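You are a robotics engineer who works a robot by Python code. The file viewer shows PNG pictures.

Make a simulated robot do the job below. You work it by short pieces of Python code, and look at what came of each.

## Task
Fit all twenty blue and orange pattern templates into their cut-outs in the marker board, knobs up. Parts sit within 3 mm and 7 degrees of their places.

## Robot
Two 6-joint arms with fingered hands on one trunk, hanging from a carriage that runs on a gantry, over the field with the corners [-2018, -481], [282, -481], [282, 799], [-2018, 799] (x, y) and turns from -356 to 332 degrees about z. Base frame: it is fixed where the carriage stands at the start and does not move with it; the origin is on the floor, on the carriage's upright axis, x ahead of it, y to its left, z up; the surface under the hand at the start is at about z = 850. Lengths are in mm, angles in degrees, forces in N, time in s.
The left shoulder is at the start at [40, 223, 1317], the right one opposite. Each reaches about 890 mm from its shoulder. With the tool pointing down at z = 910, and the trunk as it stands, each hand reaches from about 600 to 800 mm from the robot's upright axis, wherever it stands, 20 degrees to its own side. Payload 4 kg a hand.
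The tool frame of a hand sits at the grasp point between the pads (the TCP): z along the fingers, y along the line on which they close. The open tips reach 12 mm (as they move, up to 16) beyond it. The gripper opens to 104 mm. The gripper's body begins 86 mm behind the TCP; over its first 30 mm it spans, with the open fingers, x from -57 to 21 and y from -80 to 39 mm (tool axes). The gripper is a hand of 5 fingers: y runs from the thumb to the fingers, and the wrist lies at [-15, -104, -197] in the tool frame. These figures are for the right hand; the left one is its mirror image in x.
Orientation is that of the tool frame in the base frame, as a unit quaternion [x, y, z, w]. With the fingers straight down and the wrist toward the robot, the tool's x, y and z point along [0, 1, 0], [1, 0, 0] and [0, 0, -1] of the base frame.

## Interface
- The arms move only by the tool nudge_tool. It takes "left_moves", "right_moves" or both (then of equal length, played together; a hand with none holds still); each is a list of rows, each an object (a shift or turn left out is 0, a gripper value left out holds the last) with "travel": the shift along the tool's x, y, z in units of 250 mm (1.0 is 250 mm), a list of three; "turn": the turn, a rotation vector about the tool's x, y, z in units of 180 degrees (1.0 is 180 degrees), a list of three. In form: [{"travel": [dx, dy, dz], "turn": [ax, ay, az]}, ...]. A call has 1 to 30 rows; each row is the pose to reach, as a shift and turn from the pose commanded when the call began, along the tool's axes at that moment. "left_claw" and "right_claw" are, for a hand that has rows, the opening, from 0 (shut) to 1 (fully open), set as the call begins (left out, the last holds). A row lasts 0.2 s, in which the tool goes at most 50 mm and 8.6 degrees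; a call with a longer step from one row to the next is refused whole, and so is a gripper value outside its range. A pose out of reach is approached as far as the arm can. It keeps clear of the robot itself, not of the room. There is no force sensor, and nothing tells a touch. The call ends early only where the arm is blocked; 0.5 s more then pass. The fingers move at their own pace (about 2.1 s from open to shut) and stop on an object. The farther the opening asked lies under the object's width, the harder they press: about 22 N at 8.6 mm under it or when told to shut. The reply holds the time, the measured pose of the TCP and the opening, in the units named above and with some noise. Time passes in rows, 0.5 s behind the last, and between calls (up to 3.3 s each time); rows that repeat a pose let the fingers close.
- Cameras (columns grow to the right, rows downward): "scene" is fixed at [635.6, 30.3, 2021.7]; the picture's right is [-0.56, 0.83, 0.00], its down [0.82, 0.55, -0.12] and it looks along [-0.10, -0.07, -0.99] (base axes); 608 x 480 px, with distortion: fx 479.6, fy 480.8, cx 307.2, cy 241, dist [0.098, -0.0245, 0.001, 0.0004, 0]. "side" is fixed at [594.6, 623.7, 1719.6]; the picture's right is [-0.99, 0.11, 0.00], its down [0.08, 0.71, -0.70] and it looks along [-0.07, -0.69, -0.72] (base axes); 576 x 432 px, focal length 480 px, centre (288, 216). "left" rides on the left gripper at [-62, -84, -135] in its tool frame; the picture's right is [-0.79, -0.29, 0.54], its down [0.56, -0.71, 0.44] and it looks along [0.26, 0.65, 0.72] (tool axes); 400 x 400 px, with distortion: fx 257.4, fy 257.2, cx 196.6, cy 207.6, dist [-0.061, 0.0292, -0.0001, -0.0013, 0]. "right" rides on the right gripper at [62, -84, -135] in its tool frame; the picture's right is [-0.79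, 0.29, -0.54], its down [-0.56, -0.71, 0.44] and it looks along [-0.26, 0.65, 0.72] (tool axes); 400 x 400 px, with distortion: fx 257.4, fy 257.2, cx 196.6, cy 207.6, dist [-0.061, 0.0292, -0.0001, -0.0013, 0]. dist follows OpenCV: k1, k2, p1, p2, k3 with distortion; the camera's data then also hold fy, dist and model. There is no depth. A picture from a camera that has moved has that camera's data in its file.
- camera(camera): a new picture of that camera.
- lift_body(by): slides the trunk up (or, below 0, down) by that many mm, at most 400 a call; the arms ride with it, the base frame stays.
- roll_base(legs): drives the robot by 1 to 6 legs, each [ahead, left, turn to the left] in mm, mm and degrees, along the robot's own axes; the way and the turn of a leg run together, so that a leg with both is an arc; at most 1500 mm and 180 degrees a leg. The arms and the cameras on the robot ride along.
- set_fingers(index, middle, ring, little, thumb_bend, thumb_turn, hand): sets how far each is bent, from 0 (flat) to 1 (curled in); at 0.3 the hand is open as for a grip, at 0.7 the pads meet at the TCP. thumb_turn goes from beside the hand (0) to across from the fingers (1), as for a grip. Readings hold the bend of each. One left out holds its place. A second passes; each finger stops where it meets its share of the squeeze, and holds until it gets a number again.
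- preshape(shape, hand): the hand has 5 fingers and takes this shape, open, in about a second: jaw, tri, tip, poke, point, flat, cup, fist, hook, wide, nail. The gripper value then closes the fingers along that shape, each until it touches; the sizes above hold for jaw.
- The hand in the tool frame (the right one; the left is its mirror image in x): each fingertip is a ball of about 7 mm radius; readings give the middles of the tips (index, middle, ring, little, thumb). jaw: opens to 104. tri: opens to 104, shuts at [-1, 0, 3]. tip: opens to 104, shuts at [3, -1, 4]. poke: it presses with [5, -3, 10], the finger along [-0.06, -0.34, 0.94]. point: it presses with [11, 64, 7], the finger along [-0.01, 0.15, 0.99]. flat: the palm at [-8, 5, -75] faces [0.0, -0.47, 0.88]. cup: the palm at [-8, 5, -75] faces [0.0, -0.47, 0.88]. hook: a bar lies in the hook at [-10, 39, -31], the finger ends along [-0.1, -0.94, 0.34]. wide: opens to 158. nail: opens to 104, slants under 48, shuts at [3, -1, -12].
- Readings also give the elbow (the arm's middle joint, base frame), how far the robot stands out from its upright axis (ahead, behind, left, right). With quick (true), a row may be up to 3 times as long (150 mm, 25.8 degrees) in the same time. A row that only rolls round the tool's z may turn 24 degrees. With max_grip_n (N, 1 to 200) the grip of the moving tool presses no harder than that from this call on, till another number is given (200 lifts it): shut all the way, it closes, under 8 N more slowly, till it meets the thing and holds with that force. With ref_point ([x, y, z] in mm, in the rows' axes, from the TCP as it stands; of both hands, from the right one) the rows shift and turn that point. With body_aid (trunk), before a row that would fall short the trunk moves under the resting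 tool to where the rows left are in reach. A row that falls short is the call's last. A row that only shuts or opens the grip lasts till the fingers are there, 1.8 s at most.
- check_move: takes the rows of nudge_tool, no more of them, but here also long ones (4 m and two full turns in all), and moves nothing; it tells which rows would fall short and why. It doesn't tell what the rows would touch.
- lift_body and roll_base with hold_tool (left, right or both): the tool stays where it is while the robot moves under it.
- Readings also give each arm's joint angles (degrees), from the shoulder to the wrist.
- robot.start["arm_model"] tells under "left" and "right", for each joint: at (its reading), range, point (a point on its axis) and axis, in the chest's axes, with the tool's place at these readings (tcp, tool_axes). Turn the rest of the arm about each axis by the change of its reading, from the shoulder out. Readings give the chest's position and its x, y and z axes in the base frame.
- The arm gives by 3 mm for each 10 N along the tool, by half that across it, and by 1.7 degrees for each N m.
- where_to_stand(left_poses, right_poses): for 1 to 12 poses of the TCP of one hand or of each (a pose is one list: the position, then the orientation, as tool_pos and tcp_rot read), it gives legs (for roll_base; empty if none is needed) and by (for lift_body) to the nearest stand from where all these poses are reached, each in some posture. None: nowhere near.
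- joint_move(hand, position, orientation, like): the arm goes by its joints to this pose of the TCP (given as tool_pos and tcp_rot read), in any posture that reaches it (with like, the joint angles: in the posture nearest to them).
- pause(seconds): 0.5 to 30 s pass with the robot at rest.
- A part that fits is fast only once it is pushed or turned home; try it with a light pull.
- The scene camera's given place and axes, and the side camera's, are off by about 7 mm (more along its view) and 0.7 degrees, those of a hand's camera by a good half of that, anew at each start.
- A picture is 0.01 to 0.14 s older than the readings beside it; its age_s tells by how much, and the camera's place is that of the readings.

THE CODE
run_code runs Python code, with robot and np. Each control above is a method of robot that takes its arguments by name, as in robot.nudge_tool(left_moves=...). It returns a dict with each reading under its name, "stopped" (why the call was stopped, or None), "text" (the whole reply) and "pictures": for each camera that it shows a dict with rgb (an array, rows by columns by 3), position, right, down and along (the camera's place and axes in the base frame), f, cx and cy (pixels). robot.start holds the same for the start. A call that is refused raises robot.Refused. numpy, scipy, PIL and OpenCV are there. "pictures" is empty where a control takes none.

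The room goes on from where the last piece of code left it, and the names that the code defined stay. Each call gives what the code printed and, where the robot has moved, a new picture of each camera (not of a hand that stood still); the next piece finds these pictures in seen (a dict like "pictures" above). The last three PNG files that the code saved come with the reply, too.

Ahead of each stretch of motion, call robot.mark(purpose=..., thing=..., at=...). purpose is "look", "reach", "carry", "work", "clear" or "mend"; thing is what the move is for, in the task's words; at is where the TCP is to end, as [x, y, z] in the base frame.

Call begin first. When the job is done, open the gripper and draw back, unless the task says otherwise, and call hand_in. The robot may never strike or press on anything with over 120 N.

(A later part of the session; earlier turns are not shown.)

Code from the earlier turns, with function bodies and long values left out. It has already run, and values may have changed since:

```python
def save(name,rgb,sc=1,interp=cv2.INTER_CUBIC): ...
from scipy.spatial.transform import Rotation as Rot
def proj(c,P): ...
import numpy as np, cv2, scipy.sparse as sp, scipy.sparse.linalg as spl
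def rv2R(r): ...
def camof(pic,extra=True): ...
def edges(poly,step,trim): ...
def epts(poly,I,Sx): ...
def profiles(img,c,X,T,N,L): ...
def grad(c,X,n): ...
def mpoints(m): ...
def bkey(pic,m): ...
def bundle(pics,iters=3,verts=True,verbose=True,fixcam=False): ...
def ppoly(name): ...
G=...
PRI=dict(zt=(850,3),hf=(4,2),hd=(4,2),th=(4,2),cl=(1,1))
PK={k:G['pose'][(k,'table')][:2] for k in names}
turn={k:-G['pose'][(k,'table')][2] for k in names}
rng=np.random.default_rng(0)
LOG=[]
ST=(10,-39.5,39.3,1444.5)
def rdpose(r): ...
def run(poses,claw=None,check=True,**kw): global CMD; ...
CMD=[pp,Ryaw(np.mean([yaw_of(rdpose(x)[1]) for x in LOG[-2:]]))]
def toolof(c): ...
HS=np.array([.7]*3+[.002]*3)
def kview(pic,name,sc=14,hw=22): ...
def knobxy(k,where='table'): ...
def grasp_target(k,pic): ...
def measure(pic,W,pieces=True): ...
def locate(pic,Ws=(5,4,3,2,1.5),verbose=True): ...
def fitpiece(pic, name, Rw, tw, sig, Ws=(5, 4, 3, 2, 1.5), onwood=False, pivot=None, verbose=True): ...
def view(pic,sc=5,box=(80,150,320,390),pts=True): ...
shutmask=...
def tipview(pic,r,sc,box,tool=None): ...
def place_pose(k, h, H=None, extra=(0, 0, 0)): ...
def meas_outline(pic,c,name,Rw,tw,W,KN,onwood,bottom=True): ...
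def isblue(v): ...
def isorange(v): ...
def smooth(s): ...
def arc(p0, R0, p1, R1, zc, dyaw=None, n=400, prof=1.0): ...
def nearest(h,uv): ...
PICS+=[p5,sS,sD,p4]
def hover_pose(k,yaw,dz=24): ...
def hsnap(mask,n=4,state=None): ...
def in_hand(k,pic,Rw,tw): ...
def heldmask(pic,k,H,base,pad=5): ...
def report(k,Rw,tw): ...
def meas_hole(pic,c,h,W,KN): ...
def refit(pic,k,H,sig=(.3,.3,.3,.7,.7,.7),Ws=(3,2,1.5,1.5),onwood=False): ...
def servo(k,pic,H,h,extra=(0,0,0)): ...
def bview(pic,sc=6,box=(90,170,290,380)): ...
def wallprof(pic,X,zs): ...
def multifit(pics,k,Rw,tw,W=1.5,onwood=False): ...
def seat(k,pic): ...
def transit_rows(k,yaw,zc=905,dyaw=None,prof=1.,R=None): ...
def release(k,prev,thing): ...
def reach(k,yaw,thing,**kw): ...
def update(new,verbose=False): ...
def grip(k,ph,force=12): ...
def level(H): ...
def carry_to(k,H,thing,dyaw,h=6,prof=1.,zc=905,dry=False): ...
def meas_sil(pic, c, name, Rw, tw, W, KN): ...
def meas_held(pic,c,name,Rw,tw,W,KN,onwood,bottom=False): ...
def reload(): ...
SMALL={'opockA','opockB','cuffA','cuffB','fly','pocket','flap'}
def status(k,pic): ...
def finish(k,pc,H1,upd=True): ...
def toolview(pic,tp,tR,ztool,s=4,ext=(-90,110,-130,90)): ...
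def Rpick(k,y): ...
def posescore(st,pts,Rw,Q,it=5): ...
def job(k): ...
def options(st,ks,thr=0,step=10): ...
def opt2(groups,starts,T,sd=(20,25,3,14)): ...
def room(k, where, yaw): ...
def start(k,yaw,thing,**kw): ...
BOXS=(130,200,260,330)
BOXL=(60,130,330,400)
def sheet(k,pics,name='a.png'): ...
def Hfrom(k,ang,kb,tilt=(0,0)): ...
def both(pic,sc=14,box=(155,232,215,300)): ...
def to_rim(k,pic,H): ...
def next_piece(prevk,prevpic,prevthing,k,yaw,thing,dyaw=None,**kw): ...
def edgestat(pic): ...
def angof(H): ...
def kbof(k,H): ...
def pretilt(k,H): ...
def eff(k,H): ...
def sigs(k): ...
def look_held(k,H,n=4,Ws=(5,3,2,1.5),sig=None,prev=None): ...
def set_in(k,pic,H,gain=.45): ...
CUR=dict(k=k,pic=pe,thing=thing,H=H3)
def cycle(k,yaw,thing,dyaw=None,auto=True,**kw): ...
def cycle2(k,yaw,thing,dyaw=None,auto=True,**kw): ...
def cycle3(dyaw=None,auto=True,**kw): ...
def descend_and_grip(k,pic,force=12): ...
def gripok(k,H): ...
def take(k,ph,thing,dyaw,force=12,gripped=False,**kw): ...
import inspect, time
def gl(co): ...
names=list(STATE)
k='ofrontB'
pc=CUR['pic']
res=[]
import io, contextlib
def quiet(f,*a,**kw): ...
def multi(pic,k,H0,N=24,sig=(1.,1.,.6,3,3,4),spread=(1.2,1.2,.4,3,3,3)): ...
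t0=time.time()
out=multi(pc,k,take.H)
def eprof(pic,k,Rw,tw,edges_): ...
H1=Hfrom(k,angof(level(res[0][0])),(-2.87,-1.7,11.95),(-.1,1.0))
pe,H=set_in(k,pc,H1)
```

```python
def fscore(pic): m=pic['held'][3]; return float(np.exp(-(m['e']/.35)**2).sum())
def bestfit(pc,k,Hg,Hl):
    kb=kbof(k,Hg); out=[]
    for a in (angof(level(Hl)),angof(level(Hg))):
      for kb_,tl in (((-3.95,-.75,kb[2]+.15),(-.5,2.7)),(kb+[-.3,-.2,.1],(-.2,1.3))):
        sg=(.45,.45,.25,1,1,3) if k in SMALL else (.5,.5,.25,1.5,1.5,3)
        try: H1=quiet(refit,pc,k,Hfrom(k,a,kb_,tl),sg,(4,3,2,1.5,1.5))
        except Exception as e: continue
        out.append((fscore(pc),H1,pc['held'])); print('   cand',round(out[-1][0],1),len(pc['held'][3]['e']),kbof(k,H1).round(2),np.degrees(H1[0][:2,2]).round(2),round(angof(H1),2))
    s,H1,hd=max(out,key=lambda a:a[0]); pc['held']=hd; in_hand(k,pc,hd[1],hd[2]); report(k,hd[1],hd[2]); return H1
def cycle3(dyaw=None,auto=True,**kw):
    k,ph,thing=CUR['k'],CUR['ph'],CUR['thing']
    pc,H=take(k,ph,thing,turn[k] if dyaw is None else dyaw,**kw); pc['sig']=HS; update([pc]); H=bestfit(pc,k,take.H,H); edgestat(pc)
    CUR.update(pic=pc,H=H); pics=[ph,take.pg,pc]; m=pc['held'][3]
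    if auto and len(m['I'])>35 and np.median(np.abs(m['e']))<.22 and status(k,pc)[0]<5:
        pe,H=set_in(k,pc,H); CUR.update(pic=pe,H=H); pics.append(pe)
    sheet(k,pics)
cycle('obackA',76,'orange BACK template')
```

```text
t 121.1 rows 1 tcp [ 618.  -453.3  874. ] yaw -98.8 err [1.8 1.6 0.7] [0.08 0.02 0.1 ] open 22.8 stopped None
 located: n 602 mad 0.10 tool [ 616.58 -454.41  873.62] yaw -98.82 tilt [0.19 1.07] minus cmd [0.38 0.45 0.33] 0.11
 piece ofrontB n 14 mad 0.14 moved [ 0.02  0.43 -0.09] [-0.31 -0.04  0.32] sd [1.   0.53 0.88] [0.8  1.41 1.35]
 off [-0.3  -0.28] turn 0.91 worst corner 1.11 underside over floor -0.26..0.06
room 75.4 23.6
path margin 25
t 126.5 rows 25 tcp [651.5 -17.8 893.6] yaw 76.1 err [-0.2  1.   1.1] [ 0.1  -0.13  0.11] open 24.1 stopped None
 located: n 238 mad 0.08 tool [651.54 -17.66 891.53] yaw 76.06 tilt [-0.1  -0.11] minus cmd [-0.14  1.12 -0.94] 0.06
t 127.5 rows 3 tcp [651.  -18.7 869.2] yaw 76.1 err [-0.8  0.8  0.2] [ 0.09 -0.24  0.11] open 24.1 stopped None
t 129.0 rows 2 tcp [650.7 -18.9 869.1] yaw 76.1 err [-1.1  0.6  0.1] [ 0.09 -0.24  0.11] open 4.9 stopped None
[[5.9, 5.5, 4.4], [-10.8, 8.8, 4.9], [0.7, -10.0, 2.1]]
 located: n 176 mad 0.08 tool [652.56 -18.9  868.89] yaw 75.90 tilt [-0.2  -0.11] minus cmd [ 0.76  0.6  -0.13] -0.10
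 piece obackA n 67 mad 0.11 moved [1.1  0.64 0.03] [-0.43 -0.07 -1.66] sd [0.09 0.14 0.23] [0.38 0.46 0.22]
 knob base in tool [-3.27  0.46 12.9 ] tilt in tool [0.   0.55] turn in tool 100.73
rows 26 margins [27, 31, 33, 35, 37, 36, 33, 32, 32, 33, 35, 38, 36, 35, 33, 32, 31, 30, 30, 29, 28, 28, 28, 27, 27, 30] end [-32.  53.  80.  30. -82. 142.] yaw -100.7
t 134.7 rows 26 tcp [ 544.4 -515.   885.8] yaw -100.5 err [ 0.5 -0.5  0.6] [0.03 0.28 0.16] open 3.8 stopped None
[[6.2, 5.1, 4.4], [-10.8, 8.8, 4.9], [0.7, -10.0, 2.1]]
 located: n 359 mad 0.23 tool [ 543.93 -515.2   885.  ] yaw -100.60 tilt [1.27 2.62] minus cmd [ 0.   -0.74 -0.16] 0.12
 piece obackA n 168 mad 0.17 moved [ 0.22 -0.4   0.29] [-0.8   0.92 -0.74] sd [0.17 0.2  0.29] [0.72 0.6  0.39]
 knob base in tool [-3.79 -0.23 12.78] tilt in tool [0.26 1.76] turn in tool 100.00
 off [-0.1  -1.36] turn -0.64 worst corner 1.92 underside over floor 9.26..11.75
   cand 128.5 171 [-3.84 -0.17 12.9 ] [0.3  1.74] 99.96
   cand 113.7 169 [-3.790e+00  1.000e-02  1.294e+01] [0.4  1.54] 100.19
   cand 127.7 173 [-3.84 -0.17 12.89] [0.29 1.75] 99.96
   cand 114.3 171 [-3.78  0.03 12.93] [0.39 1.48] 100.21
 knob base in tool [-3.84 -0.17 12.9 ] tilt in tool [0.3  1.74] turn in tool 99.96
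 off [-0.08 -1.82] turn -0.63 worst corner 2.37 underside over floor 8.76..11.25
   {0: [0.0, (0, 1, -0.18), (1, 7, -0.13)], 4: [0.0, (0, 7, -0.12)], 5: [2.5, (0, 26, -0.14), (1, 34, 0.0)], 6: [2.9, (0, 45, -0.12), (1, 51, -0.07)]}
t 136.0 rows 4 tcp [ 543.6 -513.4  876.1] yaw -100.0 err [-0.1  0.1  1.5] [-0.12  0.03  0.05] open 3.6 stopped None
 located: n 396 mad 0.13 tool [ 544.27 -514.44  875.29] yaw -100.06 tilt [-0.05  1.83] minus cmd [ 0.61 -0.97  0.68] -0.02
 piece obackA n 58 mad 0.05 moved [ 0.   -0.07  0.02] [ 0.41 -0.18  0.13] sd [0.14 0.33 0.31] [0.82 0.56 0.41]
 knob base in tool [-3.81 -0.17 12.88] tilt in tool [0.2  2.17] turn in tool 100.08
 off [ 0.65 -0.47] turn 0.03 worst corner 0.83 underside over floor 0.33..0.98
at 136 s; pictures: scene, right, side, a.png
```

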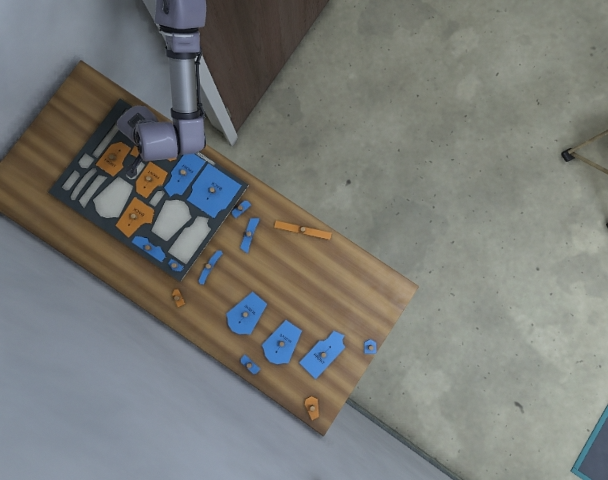

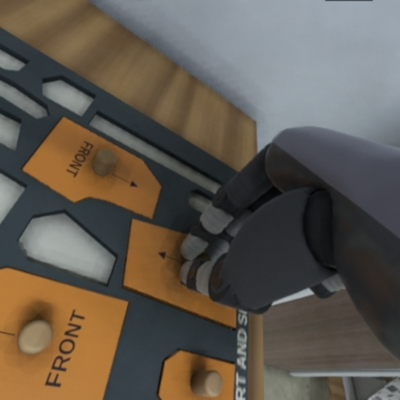

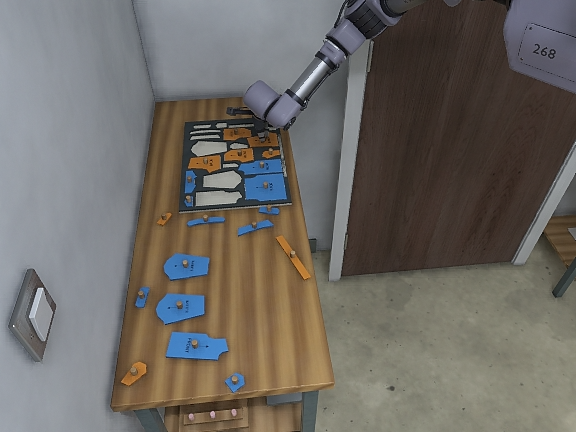

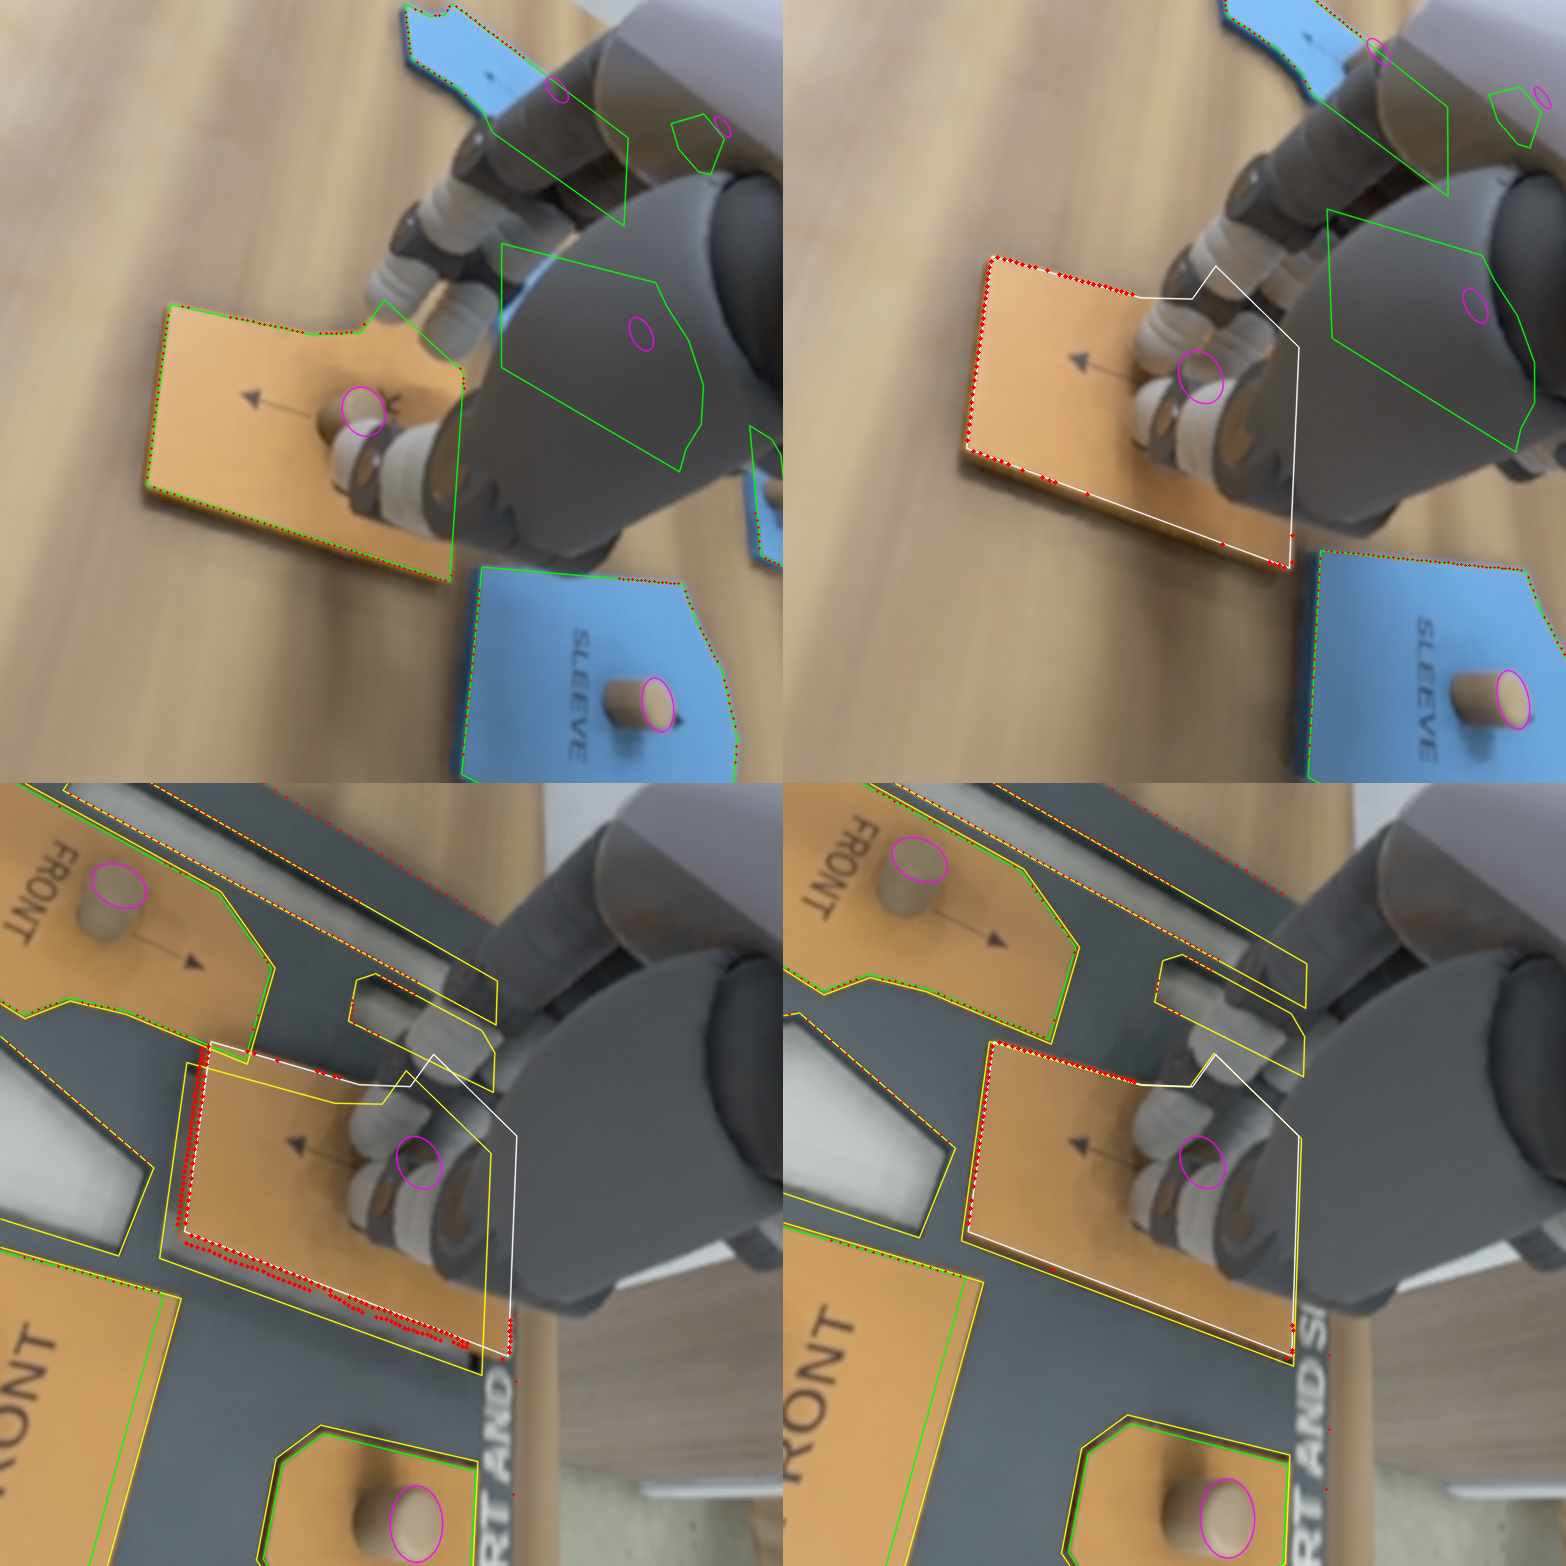

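```python
rem=['band','sleeveA','sleeveB','sleeveA2','sleeveB2','frontB','stand','collar','cuffB','cuffB2','pocket','fly','cuffA','cuffA2','opockA']
for st_ in [ST,(165,180,17,1377),(110,-55,35,1430)]:
    oo=options(st_,rem,2); print(st_)
    for kk in rem:
        if oo[kk]: print('  ',kk,[(int(a[0]),a[1],int(a[2])) for a in oo[kk]])
```

```text
(10, -39.5, 39.3, 1444.5)
   band [(8, -10, -121), (14, 0, -111), (17, 10, -101), (13, 20, -91), (7, 30, -81), (2, 40, -71)]
   sleeveA [(4, 0, 0), (5, 10, 9)]
   sleeveB [(3, 50, -124), (10, 60, -114), (6, 70, -104)]
   sleeveB2 [(6, -40, -34), (10, -30, -24), (9, -20, -14), (5, -10, -4), (4, 0, 5), (6, 10, 15)]
   frontB [(3, 20, 30), (5, 30, 40), (5, 40, 50), (4, 50, 60)]
   collar [(4, -30, -45), (5, -20, -35), (6, -10, -25), (3, 0, -15)]
   fly [(4, -20, -81), (7, -10, -71), (8, 0, -61), (8, 10, -51), (6, 20, -41)]
(165, 180, 17, 1377)
   sleeveA [(3, -100, -100), (9, -90, -90), (9, -80, -80), (7, -70, -70), (6, -60, -60), (6, -50, -50), (6, -40, -40), (8, -30, -30), (11, -20, -20), (10, -10, -10), (7, 0, 0)]
   sleeveB [(5, -100, 85), (3, 40, -134), (6, 50, -124), (10, 60, -114), (14, 70, -104), (20, 80, -94), (24, 90, -84), (17, 100, -74), (10, 110, -64)]
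   sleeveA2 [(8, -100, 79), (4, 50, -130), (7, 60, -120), (12, 70, -110), (17, 80, -100), (21, 90, -90), (16, 100, -80), (5, 110, -70)]
   sleeveB2 [(7, -100, -94), (12, -90, -84), (15, -80, -74), (17, -70, -64), (18, -60, -54), (18, -50, -44), (18, -40, -34), (14, -30, -24), (11, -20, -14), (9, -10, -4)]
   frontB [(3, 30, 40), (10, 40, 50), (16, 50, 60), (21, 60, 70), (20, 70, 80), (17, 80, 90), (14, 90, 100), (10, 100, 110), (5, 110, 120)]
   fly [(10, -70, -131), (14, -60, -121), (18, -50, -111), (24, -40, -101), (26, -30, -91), (27, -20, -81), (27, -10, -71)]
   cuffA2 [(3, -75, -157), (8, -70, -152), (11, -65, -147), (13, -60, -142), (9, -55, -137), (5, -50, -132), (2, -45, -127)]
(110, -55, 35, 1430)
   sleeveA [(4, -50, -50), (9, -40, -40), (11, -30, -30), (10, -20, -20), (2, -10, -10), (7, 50, 49), (12, 60, 59), (5, 70, 69)]
   sleeveB [(4, -90, 95), (9, -80, 105), (12, -70, 115), (16, -60, 125), (18, -50, 135), (14, -40, 145), (8, -30, 155), (3, -20, 165), (3, 70, -104), (7, 80, -94), (12, 90, -84), (18, 100, -74), (13, 110, -64)]
   sleeveA2 [(4, -50, 129), (9, -40, 139), (11, -30, 149), (6, -20, 159), (5, 80, -100), (9, 90, -90), (11, 100, -80)]
   sleeveB2 [(4, -90, -84), (9, -80, -74), (12, -70, -64), (16, -60, -54), (18, -50, -44), (16, -40, -34), (11, -30, -24), (7, -20, -14), (2, 40, 45), (12, 50, 55), (8, 60, 65)]
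   frontB [(3, 30, 40), (7, 40, 50), (11, 50, 60), (16, 60, 70), (19, 70, 80), (17, 80, 90), (14, 90, 100), (9, 100, 110)]
   stand [(4, -100, -103), (8, -90, -93), (13, -80, -83), (18, -70, -73), (23, -60, -63), (23, -50, -53), (18, -40, -43), (12, -30, -33), (2, -20, -23)]
   collar [(7, -80, -95), (12, -70, -85), (17, -60, -75), (17, -50, -65), (19, -40, -55), (19, -30, -45), (14, -20, -35), (9, -10, -25)]
   cuffB [(3, 110, 125), (8, 120, 135), (11, 130, 145), (7, 140, 155), (3, 150, 165)]
   pocket [(3, 90, -124), (8, 100, -114), (8, 110, -104)]
   fly [(3, -60, -121), (6, -50, -111), (10, -40, -101), (15, -30, -91), (21, -20, -81), (25, -10, -71), (26, 0, -61), (26, 10, -51), (20, 20, -41), (15, 30, -31), (9, 40, -21), (2, 50, -11)]
at 136 s; pictures: none, as the robot has not moved
```

```python
print(ppoly('band').round(2), G['knob']['band'], G['pose'][('band','table')])
for kk in ['cuffA','cuffB','sleeveA','sleeveB','collar','stand','pocket','fly','opockA','frontB']: print(kk, G['knob'][kk].round(2), ppoly(kk).round(1).tolist())
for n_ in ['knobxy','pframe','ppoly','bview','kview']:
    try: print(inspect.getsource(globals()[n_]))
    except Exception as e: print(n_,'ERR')
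print(BOXS,BOXL)
```

```text
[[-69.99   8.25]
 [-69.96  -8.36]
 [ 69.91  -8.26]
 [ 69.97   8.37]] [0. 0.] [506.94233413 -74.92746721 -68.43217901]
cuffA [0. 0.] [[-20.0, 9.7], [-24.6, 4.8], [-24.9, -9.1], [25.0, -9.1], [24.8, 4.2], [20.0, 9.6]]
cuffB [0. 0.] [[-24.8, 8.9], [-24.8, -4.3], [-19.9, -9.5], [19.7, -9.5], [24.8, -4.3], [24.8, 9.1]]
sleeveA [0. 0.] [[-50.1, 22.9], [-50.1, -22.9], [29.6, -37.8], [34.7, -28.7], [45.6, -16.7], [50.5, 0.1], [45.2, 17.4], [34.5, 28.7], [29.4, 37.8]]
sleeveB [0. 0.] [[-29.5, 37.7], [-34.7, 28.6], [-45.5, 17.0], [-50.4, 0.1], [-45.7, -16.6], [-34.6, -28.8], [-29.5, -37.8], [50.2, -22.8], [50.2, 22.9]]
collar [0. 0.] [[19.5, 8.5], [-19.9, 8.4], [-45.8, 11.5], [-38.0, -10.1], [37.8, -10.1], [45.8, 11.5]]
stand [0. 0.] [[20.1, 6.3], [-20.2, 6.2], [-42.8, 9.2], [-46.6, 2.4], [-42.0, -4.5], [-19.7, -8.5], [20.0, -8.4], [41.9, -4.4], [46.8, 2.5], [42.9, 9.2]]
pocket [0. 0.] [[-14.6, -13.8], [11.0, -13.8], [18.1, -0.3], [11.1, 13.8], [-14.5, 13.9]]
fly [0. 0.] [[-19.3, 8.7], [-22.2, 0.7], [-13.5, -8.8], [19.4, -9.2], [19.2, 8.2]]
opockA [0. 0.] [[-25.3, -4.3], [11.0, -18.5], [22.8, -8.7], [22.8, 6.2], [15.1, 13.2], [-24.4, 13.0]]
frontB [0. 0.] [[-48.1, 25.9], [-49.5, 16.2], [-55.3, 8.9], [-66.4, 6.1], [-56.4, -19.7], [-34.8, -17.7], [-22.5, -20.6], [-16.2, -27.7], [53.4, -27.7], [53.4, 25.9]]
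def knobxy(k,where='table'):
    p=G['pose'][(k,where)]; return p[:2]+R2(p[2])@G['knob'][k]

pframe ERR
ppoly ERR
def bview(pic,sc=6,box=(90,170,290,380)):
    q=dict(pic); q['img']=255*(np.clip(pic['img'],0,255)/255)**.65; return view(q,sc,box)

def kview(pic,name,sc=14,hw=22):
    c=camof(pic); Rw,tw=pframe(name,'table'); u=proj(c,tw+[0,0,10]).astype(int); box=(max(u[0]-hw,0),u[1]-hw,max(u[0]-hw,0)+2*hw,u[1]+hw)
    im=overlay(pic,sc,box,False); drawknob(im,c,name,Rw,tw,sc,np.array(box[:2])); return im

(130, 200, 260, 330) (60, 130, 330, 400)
at 136 s; pictures: none, as the robot has not moved
```

```python
def refresh():
    for k in names:
        PK[k]=G['pose'][(k,'table')][:2].copy(); turn[k]=(-G['pose'][(k,'table')][2]+180)%360-180
G['pose'][('band','table')][2]+=180
print([ (a,type(b)) for a,b in PRI.items()][:8] if isinstance(PRI,dict) else PRI)
t0=time.time()
for p_ in PICS: measure(p_,1.5)
bundle(PICS,2,verbose=True); refresh(); print(time.time()-t0, turn['band'], G['pose'][('band','table')], ppoly('band').round(2))
```

```text
[('zt', <class 'tuple'>), ('hf', <class 'tuple'>), ('hd', <class 'tuple'>), ('th', <class 'tuple'>), ('cl', <class 'tuple'>)]
tips [[0.6, 0.5], [0.6, 0.7], [-0.8, 0.1], [0.2, -0.2]]
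{'zt': '850.96+-0.47', 'hf': '5.77+-0.04', 'hd': '4.38+-0.05', 'th': '5.01+-0.01', 'cl': '1.12+-0.02'}
scene [-2.07  3.28  2.4 ] [-0.01 -0.1  -0.25] +- [0.7 0.8 0.8]
side [0.09 1.91 0.79] [-0.05  0.18  0.09] +- [0.7 0.5 0.8]
right [-1.62  1.57  4.44] [-0.19  0.13  0.26] +- [0.2 0.2 0.4]
left [-0.68 -0.23 -0.59] [-0.06 -0.12 -0.03] +- [2.4 2.2 3.3]
('scene', 'hole') 2848 mad 0.10 bias [-0.12 -0.31]
('scene', 'o') 264 mad 0.10 bias [-0.02  0.  ]
('scene', 'b') 1515 mad 0.06 bias [-0.1  0. ]
('side', 'hole') 1705 mad 0.15 bias [-0.08 -0.24]
('side', 'o') 635 mad 0.12 bias [0.1 0. ]
('side', 'b') 1416 mad 0.09 bias [0.04 0.  ]
('right', 'hole') 6064 mad 0.11 bias [-0.08 -0.49]
('right', 'b') 5898 mad 0.08 bias [0.14 0.  ]
('right', 'o') 1992 mad 0.10 bias [0.23 0.  ]
('left', 'o') 14 mad 0.13 bias [0.14 0.  ]
('left', 'b') 7 mad 0.02 bias [0.06 0.  ]
14.986933946609497 -111.54811201536639 [506.94369249 -74.96232714 111.54811202] [[-69.95   8.26]
 [-69.88  -8.4 ]
 [ 70.01  -8.22]
 [ 70.01   8.36]]
at 136 s; pictures: none, as the robot has not moved
```

```python
cycle('band',8,'orange band template',auto=False)
```

```text
t 137.5 rows 1 tcp [ 543.5 -513.6  876.1] yaw -100.0 err [-0.2 -0.1  1.5] [-0.12  0.03  0.05] open 23.5 stopped None
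 located: n 376 mad 0.13 tool [ 543.99 -514.61  874.95] yaw -100.08 tilt [-0.06  1.86] minus cmd [ 0.33 -1.15  0.34] -0.04
 piece obackA n 27 mad 0.09 moved [ 0.03 -0.17  0.1 ] [-0.17  0.06  0.27] sd [0.99 0.67 0.9 ] [1.34 1.37 0.88]
 off [ 0.68 -0.69] turn 0.30 worst corner 1.22 underside over floor -0.02..0.24
room 94.6 23.5
path margin 24
t 141.4 rows 17 tcp [505.8 -70.8 894.1] yaw 8.3 err [-0.9  0.9  1.7] [-0.25  0.06  0.28] open 23.5 stopped None
 located: n 396 mad 0.11 tool [507.53 -71.47 893.04] yaw 8.16 tilt [-0.08  0.27] minus cmd [0.81 0.24 0.62] 0.16
t 142.5 rows 3 tcp [506.1 -72.3 869.5] yaw 8.2 err [-0.1 -0.4  1.5] [-0.16 -0.01  0.19] open 23.5 stopped None
t 144.0 rows 2 tcp [506.1 -72.7 869.5] yaw 8.2 err [-0.1 -0.8  1.5] [-0.32 -0.02  0.19] open 3.7 stopped None
[[5.6, 6.4, 5.0], [-9.7, 9.5, 4.6], [0.4, -9.7, 1.6]]
 located: n 273 mad 0.15 tool [506.91 -72.9  868.4 ] yaw 8.11 tilt [-0.11  0.15] minus cmd [ 0.75 -1.04  0.38] 0.11
 piece band n 87 mad 0.13 moved [ 0.62 -0.97 -0.08] [-0.61  0.69 -3.39] sd [0.19 0.12 0.25] [0.54 0.6  0.33]
 knob base in tool [-3.1   0.04 12.57] tilt in tool [0.32 0.87] turn in tool 100.06
rows 17 margins [25, 27, 32, 34, 35, 35, 33, 31, 28, 26, 24, 23, 23, 25, 26, 21, 19] end [-24.  54.  59.  31. -70. 127.] yaw -100.1
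t 147.9 rows 17 tcp [ 577.6 -599.9  885.2] yaw -100.0 err [ 2.7 -1.3  0.4] [-0.09  0.19  0.08] open 4.6 stopped None
[[5.6, 6.4, 5.0], [-9.7, 9.5, 4.6], [0.4, -9.7, 1.6]]
 located: n 160 mad 0.43 tool [ 576.99 -597.64  886.23] yaw -100.10 tilt [0.8  4.06] minus cmd [2.08 0.94 1.45] -0.05
 piece band n 87 mad 0.29 moved [ 0.44 -0.41  0.11] [-2.18 -1.19 -0.8 ] sd [0.17 0.4  0.38] [1.18 1.38 0.8 ]
 knob base in tool [-3.2  -0.09 12.63] tilt in tool [-2.02  0.74] turn in tool 99.18
 off [ 2.86 -0.48] turn -0.80 worst corner 3.31 underside over floor 9.75..14.16
   cand 54.1 87 [-3.19 -0.1  12.66] [-1.87  0.97] 99.1
   cand 63.9 90 [-3.16  0.04 12.65] [-1.42  0.5 ] 99.02
   cand 53.9 87 [-3.18 -0.09 12.66] [-1.92  0.98] 99.14
   cand 63.4 89 [-3.18  0.04 12.65] [-1.43  0.5 ] 99.03
 knob base in tool [-3.16  0.04 12.65] tilt in tool [-1.42  0.5 ] turn in tool 99.02
 off [ 3.37 -0.47] turn -0.98 worst corner 3.88 underside over floor 10.92..13.87
   {1: [0.0, (0, 9, -0.01)], 2: [0.6, (0, 6, -0.04)], 3: [3.5, (0, 25, -0.21), (1, 50, 0.18)]}
at 148 s; pictures: scene, right, side, a.png
```

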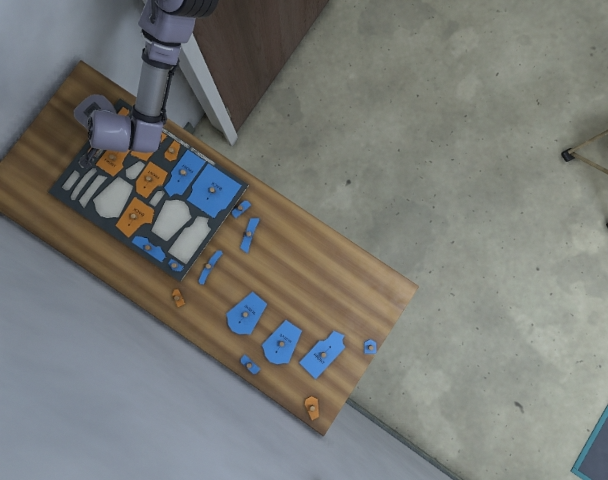

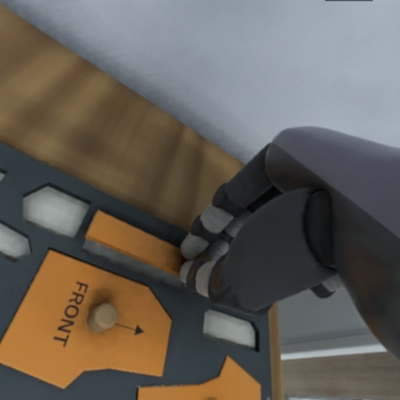

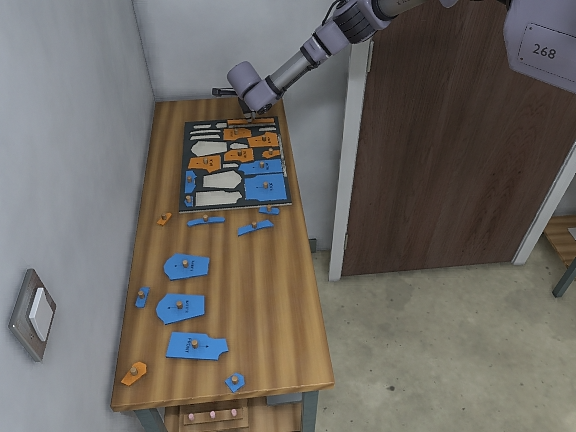

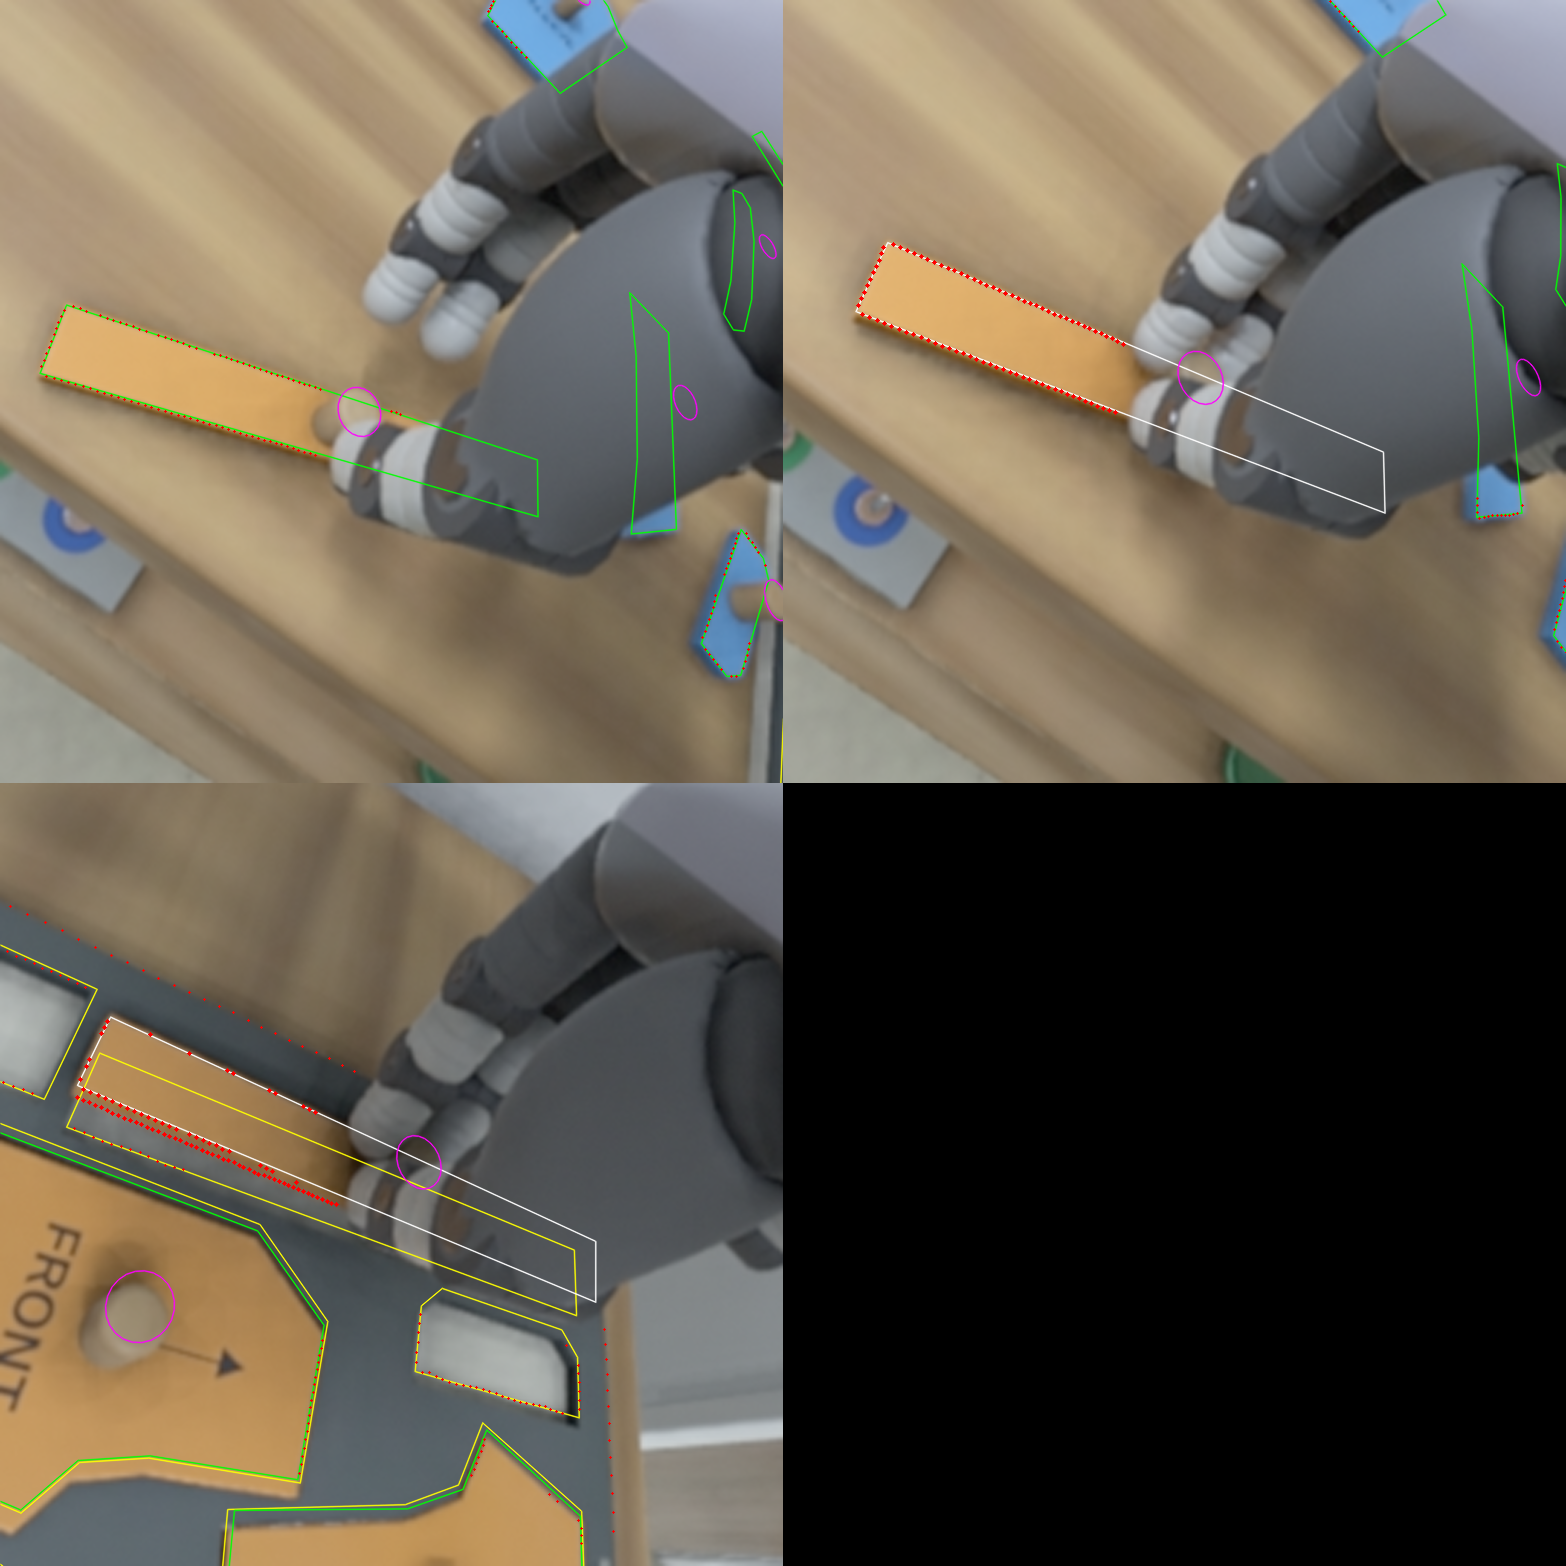

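```python
k='band'; pc=CUR['pic']
def lscore(pic):
    measure(pic,1.5); c=camof(pic); ee=[]
    for m in pic['ms']:
        X,_,_,_=mpoints(m); u,g=grad(c,X,m['n']); ee.append(((u-m['u'])*m['n']).sum(1)+G['bias'][bkey(pic,m)][m['far'].astype(int)])
    ee=np.concatenate(ee); return float(np.exp(-(ee/.4)**2).sum()),len(ee)
def relocate(pic,N=10,Ws=(6,4,3,2,1.5)):
    out=[]; s0=pic['sig']; pic['sig']=np.array([1.2]*3+[.002]*3)
    for i in range(N):
        pic['d']=np.r_[rng.normal(size=3)*1.2*(i>0),0,0,0]; quiet(locate,pic,Ws); out.append((lscore(pic),pic['d'].copy()))
    out.sort(key=lambda a:-a[0][0])
    for s,d in out[:5]: print(np.round(s,1),d[:3].round(2),np.degrees(d[3:]).round(2))
    pic['d']=out[0][1]; locate(pic,(2,1.5)); pic['sig']=s0
PICS[:]=[p_ for p_ in PICS if p_ is not pc]; bundle(PICS,2,verbose=False); refresh()
relocate(pc); print(pc['read'] if not isinstance(pc['read'],dict) else pc['read'].keys(), pc['spread'])
save('a.png',bview(pc,3.6,(0,100,400,400)))
```

```text
[168.9 218. ] [-2.27 -2.56  0.9 ] [ 0.03  0.19 -0.12]
[168.8 218. ] [-2.27 -2.55  0.9 ] [ 0.03  0.19 -0.12]
[168.8 218. ] [-2.27 -2.55  0.9 ] [ 0.03  0.19 -0.12]
[168.8 218. ] [-2.27 -2.56  0.9 ] [ 0.03  0.19 -0.12]
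[168.7 218. ] [-2.27 -2.56  0.9 ] [ 0.03  0.19 -0.12]
 located: n 218 mad 0.17 tool [ 577.06 -600.99  884.44] yaw -100.03 tilt [1.18 2.63] minus cmd [ 2.15 -2.4  -0.33] 0.02
dict_keys(['stopped', 'text', 't', 'left_tool_pos', 'left_tcp_rot', 'left_opening', 'left_shape', 'left_bend', 'left_fingertips', 'left_joint angles', 'left_elbow', 'right_tool_pos', 'right_tcp_rot', 'right_opening', 'right_shape', 'right_bend', 'right_fingertips', 'right_joint angles', 'right_elbow', "right joints allow a turn about the tool's z of", 'trunk travel left (down, up)', 'robot x, y, heading', 'stands out', 'chest position', 'chest axes', 'cmd']) [4.198095798492432, 8.765289306640625, 1.1163270473480225, 0.0]
at 148 s; pictures: a.png
```

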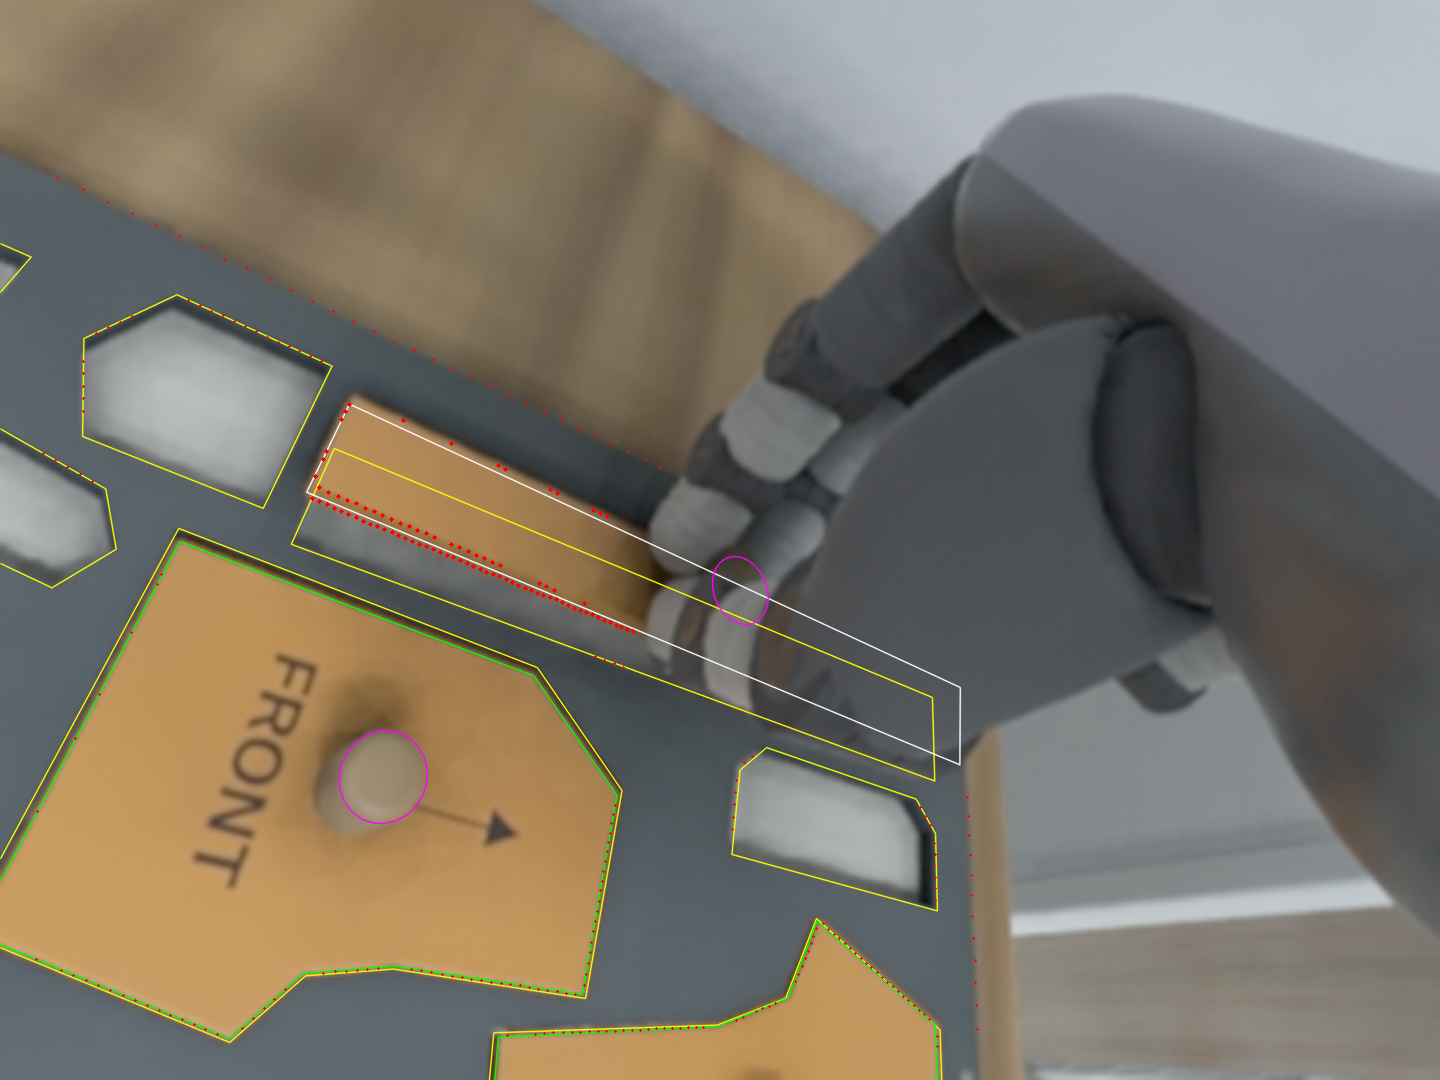

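```python
pc2=hsnap(shutmask,4); print(pc2['spread']); pc2['mask']=heldmask(pc2,k,CUR['H'],shutmask,6); relocate(pc2,4); pc2['sig']=HS
H=bestfit(pc2,k,take.H,CUR['H']); edgestat(pc2); save('a.png',both(pc2,6,(70,195,200,300)))
```

```text
[1.3163354396820068, 5.519473075866699, 3.522658348083496, 0.0]
[168. 217.] [-2.27 -2.57  0.89] [ 0.03  0.2  -0.12]
[168. 217.] [-2.27 -2.56  0.89] [ 0.03  0.2  -0.12]
[167.8 217. ] [-2.27 -2.56  0.89] [ 0.03  0.19 -0.12]
[ 67.4 138. ] [-1.31 -0.09 -2.53] [0.4  0.09 0.37]
 located: n 217 mad 0.18 tool [ 577.07 -600.98  884.46] yaw -100.04 tilt [1.19 2.63] minus cmd [ 2.16 -2.4  -0.32] 0.02
   cand 55.1 90 [-3.22 -0.14 12.66] [-1.83  1.05] 99.01
   cand 64.7 93 [-3.2  -0.02 12.65] [-1.32  0.54] 98.87
   cand 55.5 90 [-3.22 -0.14 12.66] [-1.9   1.07] 99.06
   cand 63.3 91 [-3.18 -0.02 12.65] [-1.37  0.56] 98.9
 knob base in tool [-3.2  -0.02 12.65] tilt in tool [-1.32  0.54] turn in tool 98.87
 off [ 2.74 -3.46] turn -1.14 worst corner 5.66 underside over floor 9.53..10.83
   {1: [0.0, (0, 11, -0.01)], 2: [0.6, (0, 7, -0.02)], 3: [3.5, (0, 25, -0.27), (1, 50, 0.18)]}
at 148 s; pictures: a.png
```

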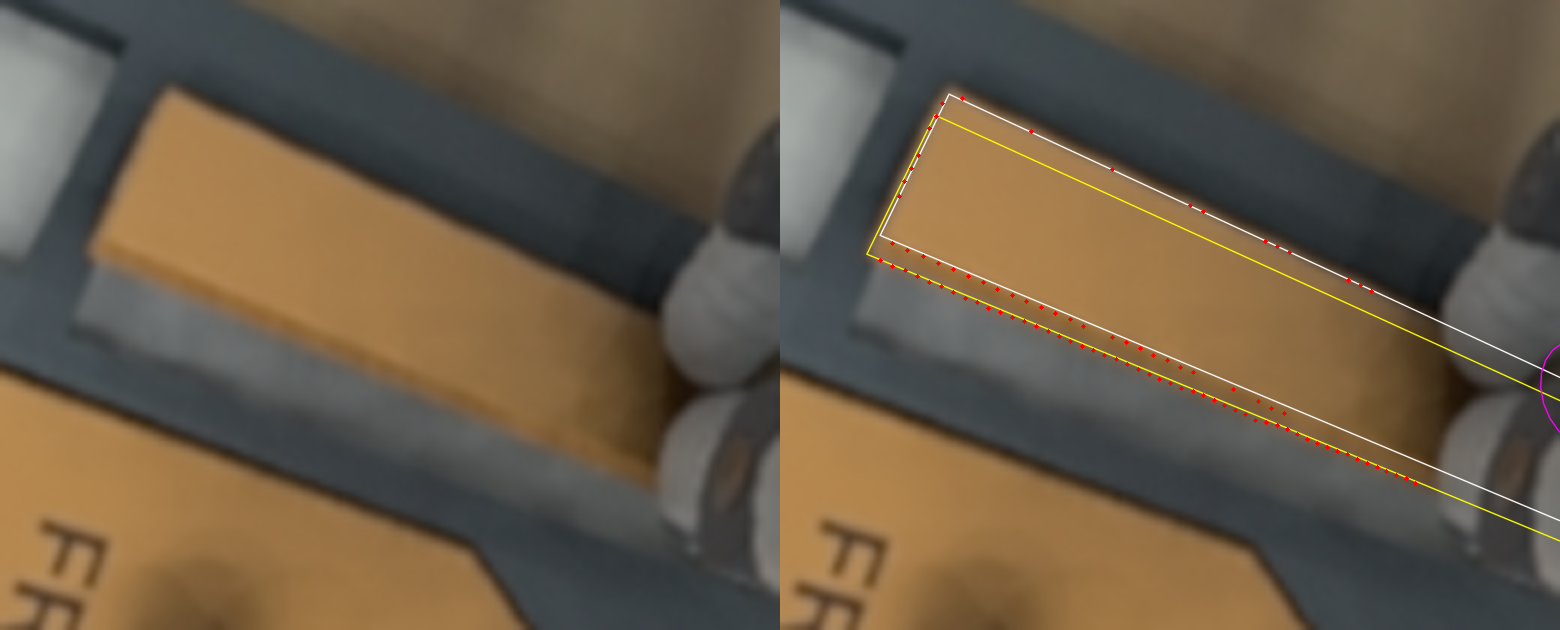

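```python
for L in LOG[-14:]:
    if 'cmd' in L: print(L['t'],(np.array(L['right_tool_pos'])-L['cmd'][0]).round(1),L['chest position'],L['robot x, y, heading'],L['right_joint angles'])
```

```text
112.5 [0.4 0.4 0.2] [10.5, -40.1, 1444.7] [12.8, -39.6, 39.2] [-8.2, 34.4, 0.0, 90.8, 61.3, -55.0, -48.6]
118.2 [1.6 0.6 1. ] [10.6, -40.2, 1444.7] [12.8, -39.6, 39.2] [-7.1, 43.5, 0.0, 65.3, 16.2, -89.7, 129.0]
119.4 [1.  1.5 0.1] [10.5, -40.1, 1444.7] [12.8, -39.6, 39.2] [-9.0, 43.6, 0.0, 65.6, 16.9, -86.0, 128.4]
121.1 [1.8 1.6 0.7] [10.7, -40.1, 1444.8] [12.8, -39.6, 39.2] [-8.9, 43.5, 0.0, 65.5, 16.8, -86.0, 128.4]
126.5 [-0.2  1.   1.1] [10.5, -40.1, 1444.7] [12.8, -39.6, 39.2] [11.7, 24.9, 0.0, 77.4, 51.0, -63.5, -48.4]
127.5 [-0.8  0.8  0.2] [10.5, -40.1, 1444.7] [12.8, -39.6, 39.2] [12.9, 23.7, 0.0, 72.0, 51.5, -60.9, -52.2]
129.0 [-1.1  0.6  0.1] [10.5, -40.1, 1444.7] [12.8, -39.6, 39.2] [12.9, 23.7, 0.0, 72.1, 51.4, -60.9, -52.1]
134.7 [ 0.5 -0.5  0.6] [10.5, -40.2, 1444.8] [12.8, -39.6, 39.2] [-32.6, 53.6, 0.0, 80.3, 30.1, -81.9, 141.8]
136.0 [-0.1  0.1  1.5] [10.5, -40.1, 1444.7] [12.8, -39.6, 39.2] [-32.1, 52.1, 0.0, 79.1, 28.4, -79.6, 141.6]
137.5 [-0.2 -0.1  1.5] [10.5, -40.1, 1444.7] [12.8, -39.6, 39.2] [-32.2, 52.1, 0.0, 79.2, 28.4, -79.6, 141.6]
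141.4 [-0.9  0.9  1.7] [10.6, -40.1, 1444.7] [12.8, -39.6, 39.2] [-18.7, 3.3, 0.0, 106.5, -19.4, -57.5, 39.0]
142.5 [-0.1 -0.4  1.5] [10.5, -40.1, 1444.7] [12.8, -39.6, 39.2] [-18.5, 3.2, 0.0, 101.6, -20.6, -53.0, 41.0]
144.0 [-0.1 -0.8  1.5] [10.5, -40.1, 1444.7] [12.8, -39.6, 39.2] [-18.5, 3.2, 0.0, 101.6, -20.6, -53.0, 41.0]
147.9 [ 2.7 -1.3  0.4] [10.6, -40.2, 1444.7] [12.8, -39.6, 39.2] [-23.7, 53.9, 0.0, 57.8, 31.2, -70.3, 126.4]
at 148 s; pictures: none, as the robot has not moved
```

```python
def look_held(k,H,n=4,Ws=(5,3,2,1.5),sig=None,prev=None):
    pic=hsnap(shutmask,n); pic['mask']=heldmask(pic,k,H,shutmask,6); s0=pic['sig']; pic['sig']=np.array([1.2]*3+[.002]*3)
    rp,_=rdpose(LOG[-1]); out=[]
    for d0 in (np.zeros(3),-(rp-CMD[0]-RB0),(rp-CMD[0]-RB0)):
        pic['d']=np.zeros(6); t0,_=toolof(camof(pic)); J=np.array([toolof(camof(dict(pic,d=np.eye(6)[i])))[0]-t0 for i in range(3)]).T
        pic['d'][:3]=np.linalg.solve(J,d0); quiet(locate,pic,Ws); out.append((lscore(pic)[0],pic['d'].copy()))
    pic['d']=max(out,key=lambda a:a[0])[1]; pic['sig']=s0; locate(pic,(2,1.5))
    return pic,refit(pic,k,H,sig or sigs(k),Ws=(6,4,3,2,1.5,1.5) if prev is None else (3,2,1.5,1.5))
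RB0=np.array([.5,1.1,.4])
def to_rim(k,pic,H,gain=.75,h=1.3):
    tp,tR=toolof(camof(pic)); ep=gain*(tp-pic['cmd'][0]); eR=rv2R(gain*Rot.from_matrix(tR@pic['cmd'][1].T).as_rotvec())
    a,R=place_pose(k,G['hd']+h,H); a=a-ep; R=eR.T@R
    w=Rot.from_matrix(R@CMD[1].T).as_rotvec(); n=max(2,int(np.ceil(np.degrees(np.linalg.norm(w))/6))); ps=[]
    for i in range(1,n+1):
        f=min(1,i/max(1,n-.6)); p=CMD[0]+(a-CMD[0])*f; p[2]=CMD[0][2]+(a[2]-CMD[0][2])*i/n; ps.append((p,rv2R(w*f)@CMD[1]))
    run(ps,check=False)
    return look_held(k,H,prev=pic,sig=sigs(k))
update([pc2]); H=refit(pc2,k,H,(.3,.3,.2,.7,.7,2),(1.5,1.5))
pd_,H2=to_rim(k,pc2,H); edgestat(pd_); save('a.png',both(pd_,6,(70,195,200,300)))
```

```text
piece band n 90 mad 0.25 moved [ 0.03  0.01 -0.  ] [-0.14 -0.15  0.1 ] sd [0.13 0.22 0.19] [0.59 0.62 0.41]
 knob base in tool [-3.14 -0.02 12.65] tilt in tool [-1.5   0.42] turn in tool 98.97
 off [ 2.71 -3.36] turn -1.05 worst corner 5.46 underside over floor 9.51..11.18
t 148.7 rows 2 tcp [ 573.6 -597.   880.7] yaw -98.8 err [ 0.8 -0.6  0.7] [-0.08 -0.09  0.13] open 4.6 stopped None
 located: n 208 mad 0.11 tool [ 573.5  -597.29  880.13] yaw -98.95 tilt [1.31 0.21] minus cmd [ 0.72 -0.84  0.11] 0.01
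 piece band n 17 mad 0.07 moved [-0.21  0.06 -0.01] [0.13 0.05 0.39] sd [0.1  0.26 0.28] [0.89 0.92 0.58]
 knob base in tool [-3.37 -0.07 12.67] tilt in tool [-1.42  0.55] turn in tool 99.35
 off [-0.85  0.84] turn 0.40 worst corner 1.62 underside over floor 5.60..6.07
   {1: [0.0, (0, 9, 0.01)], 2: [0.7, (0, 8, 0.05)]}
at 149 s; pictures: scene, right, side, a.png
```

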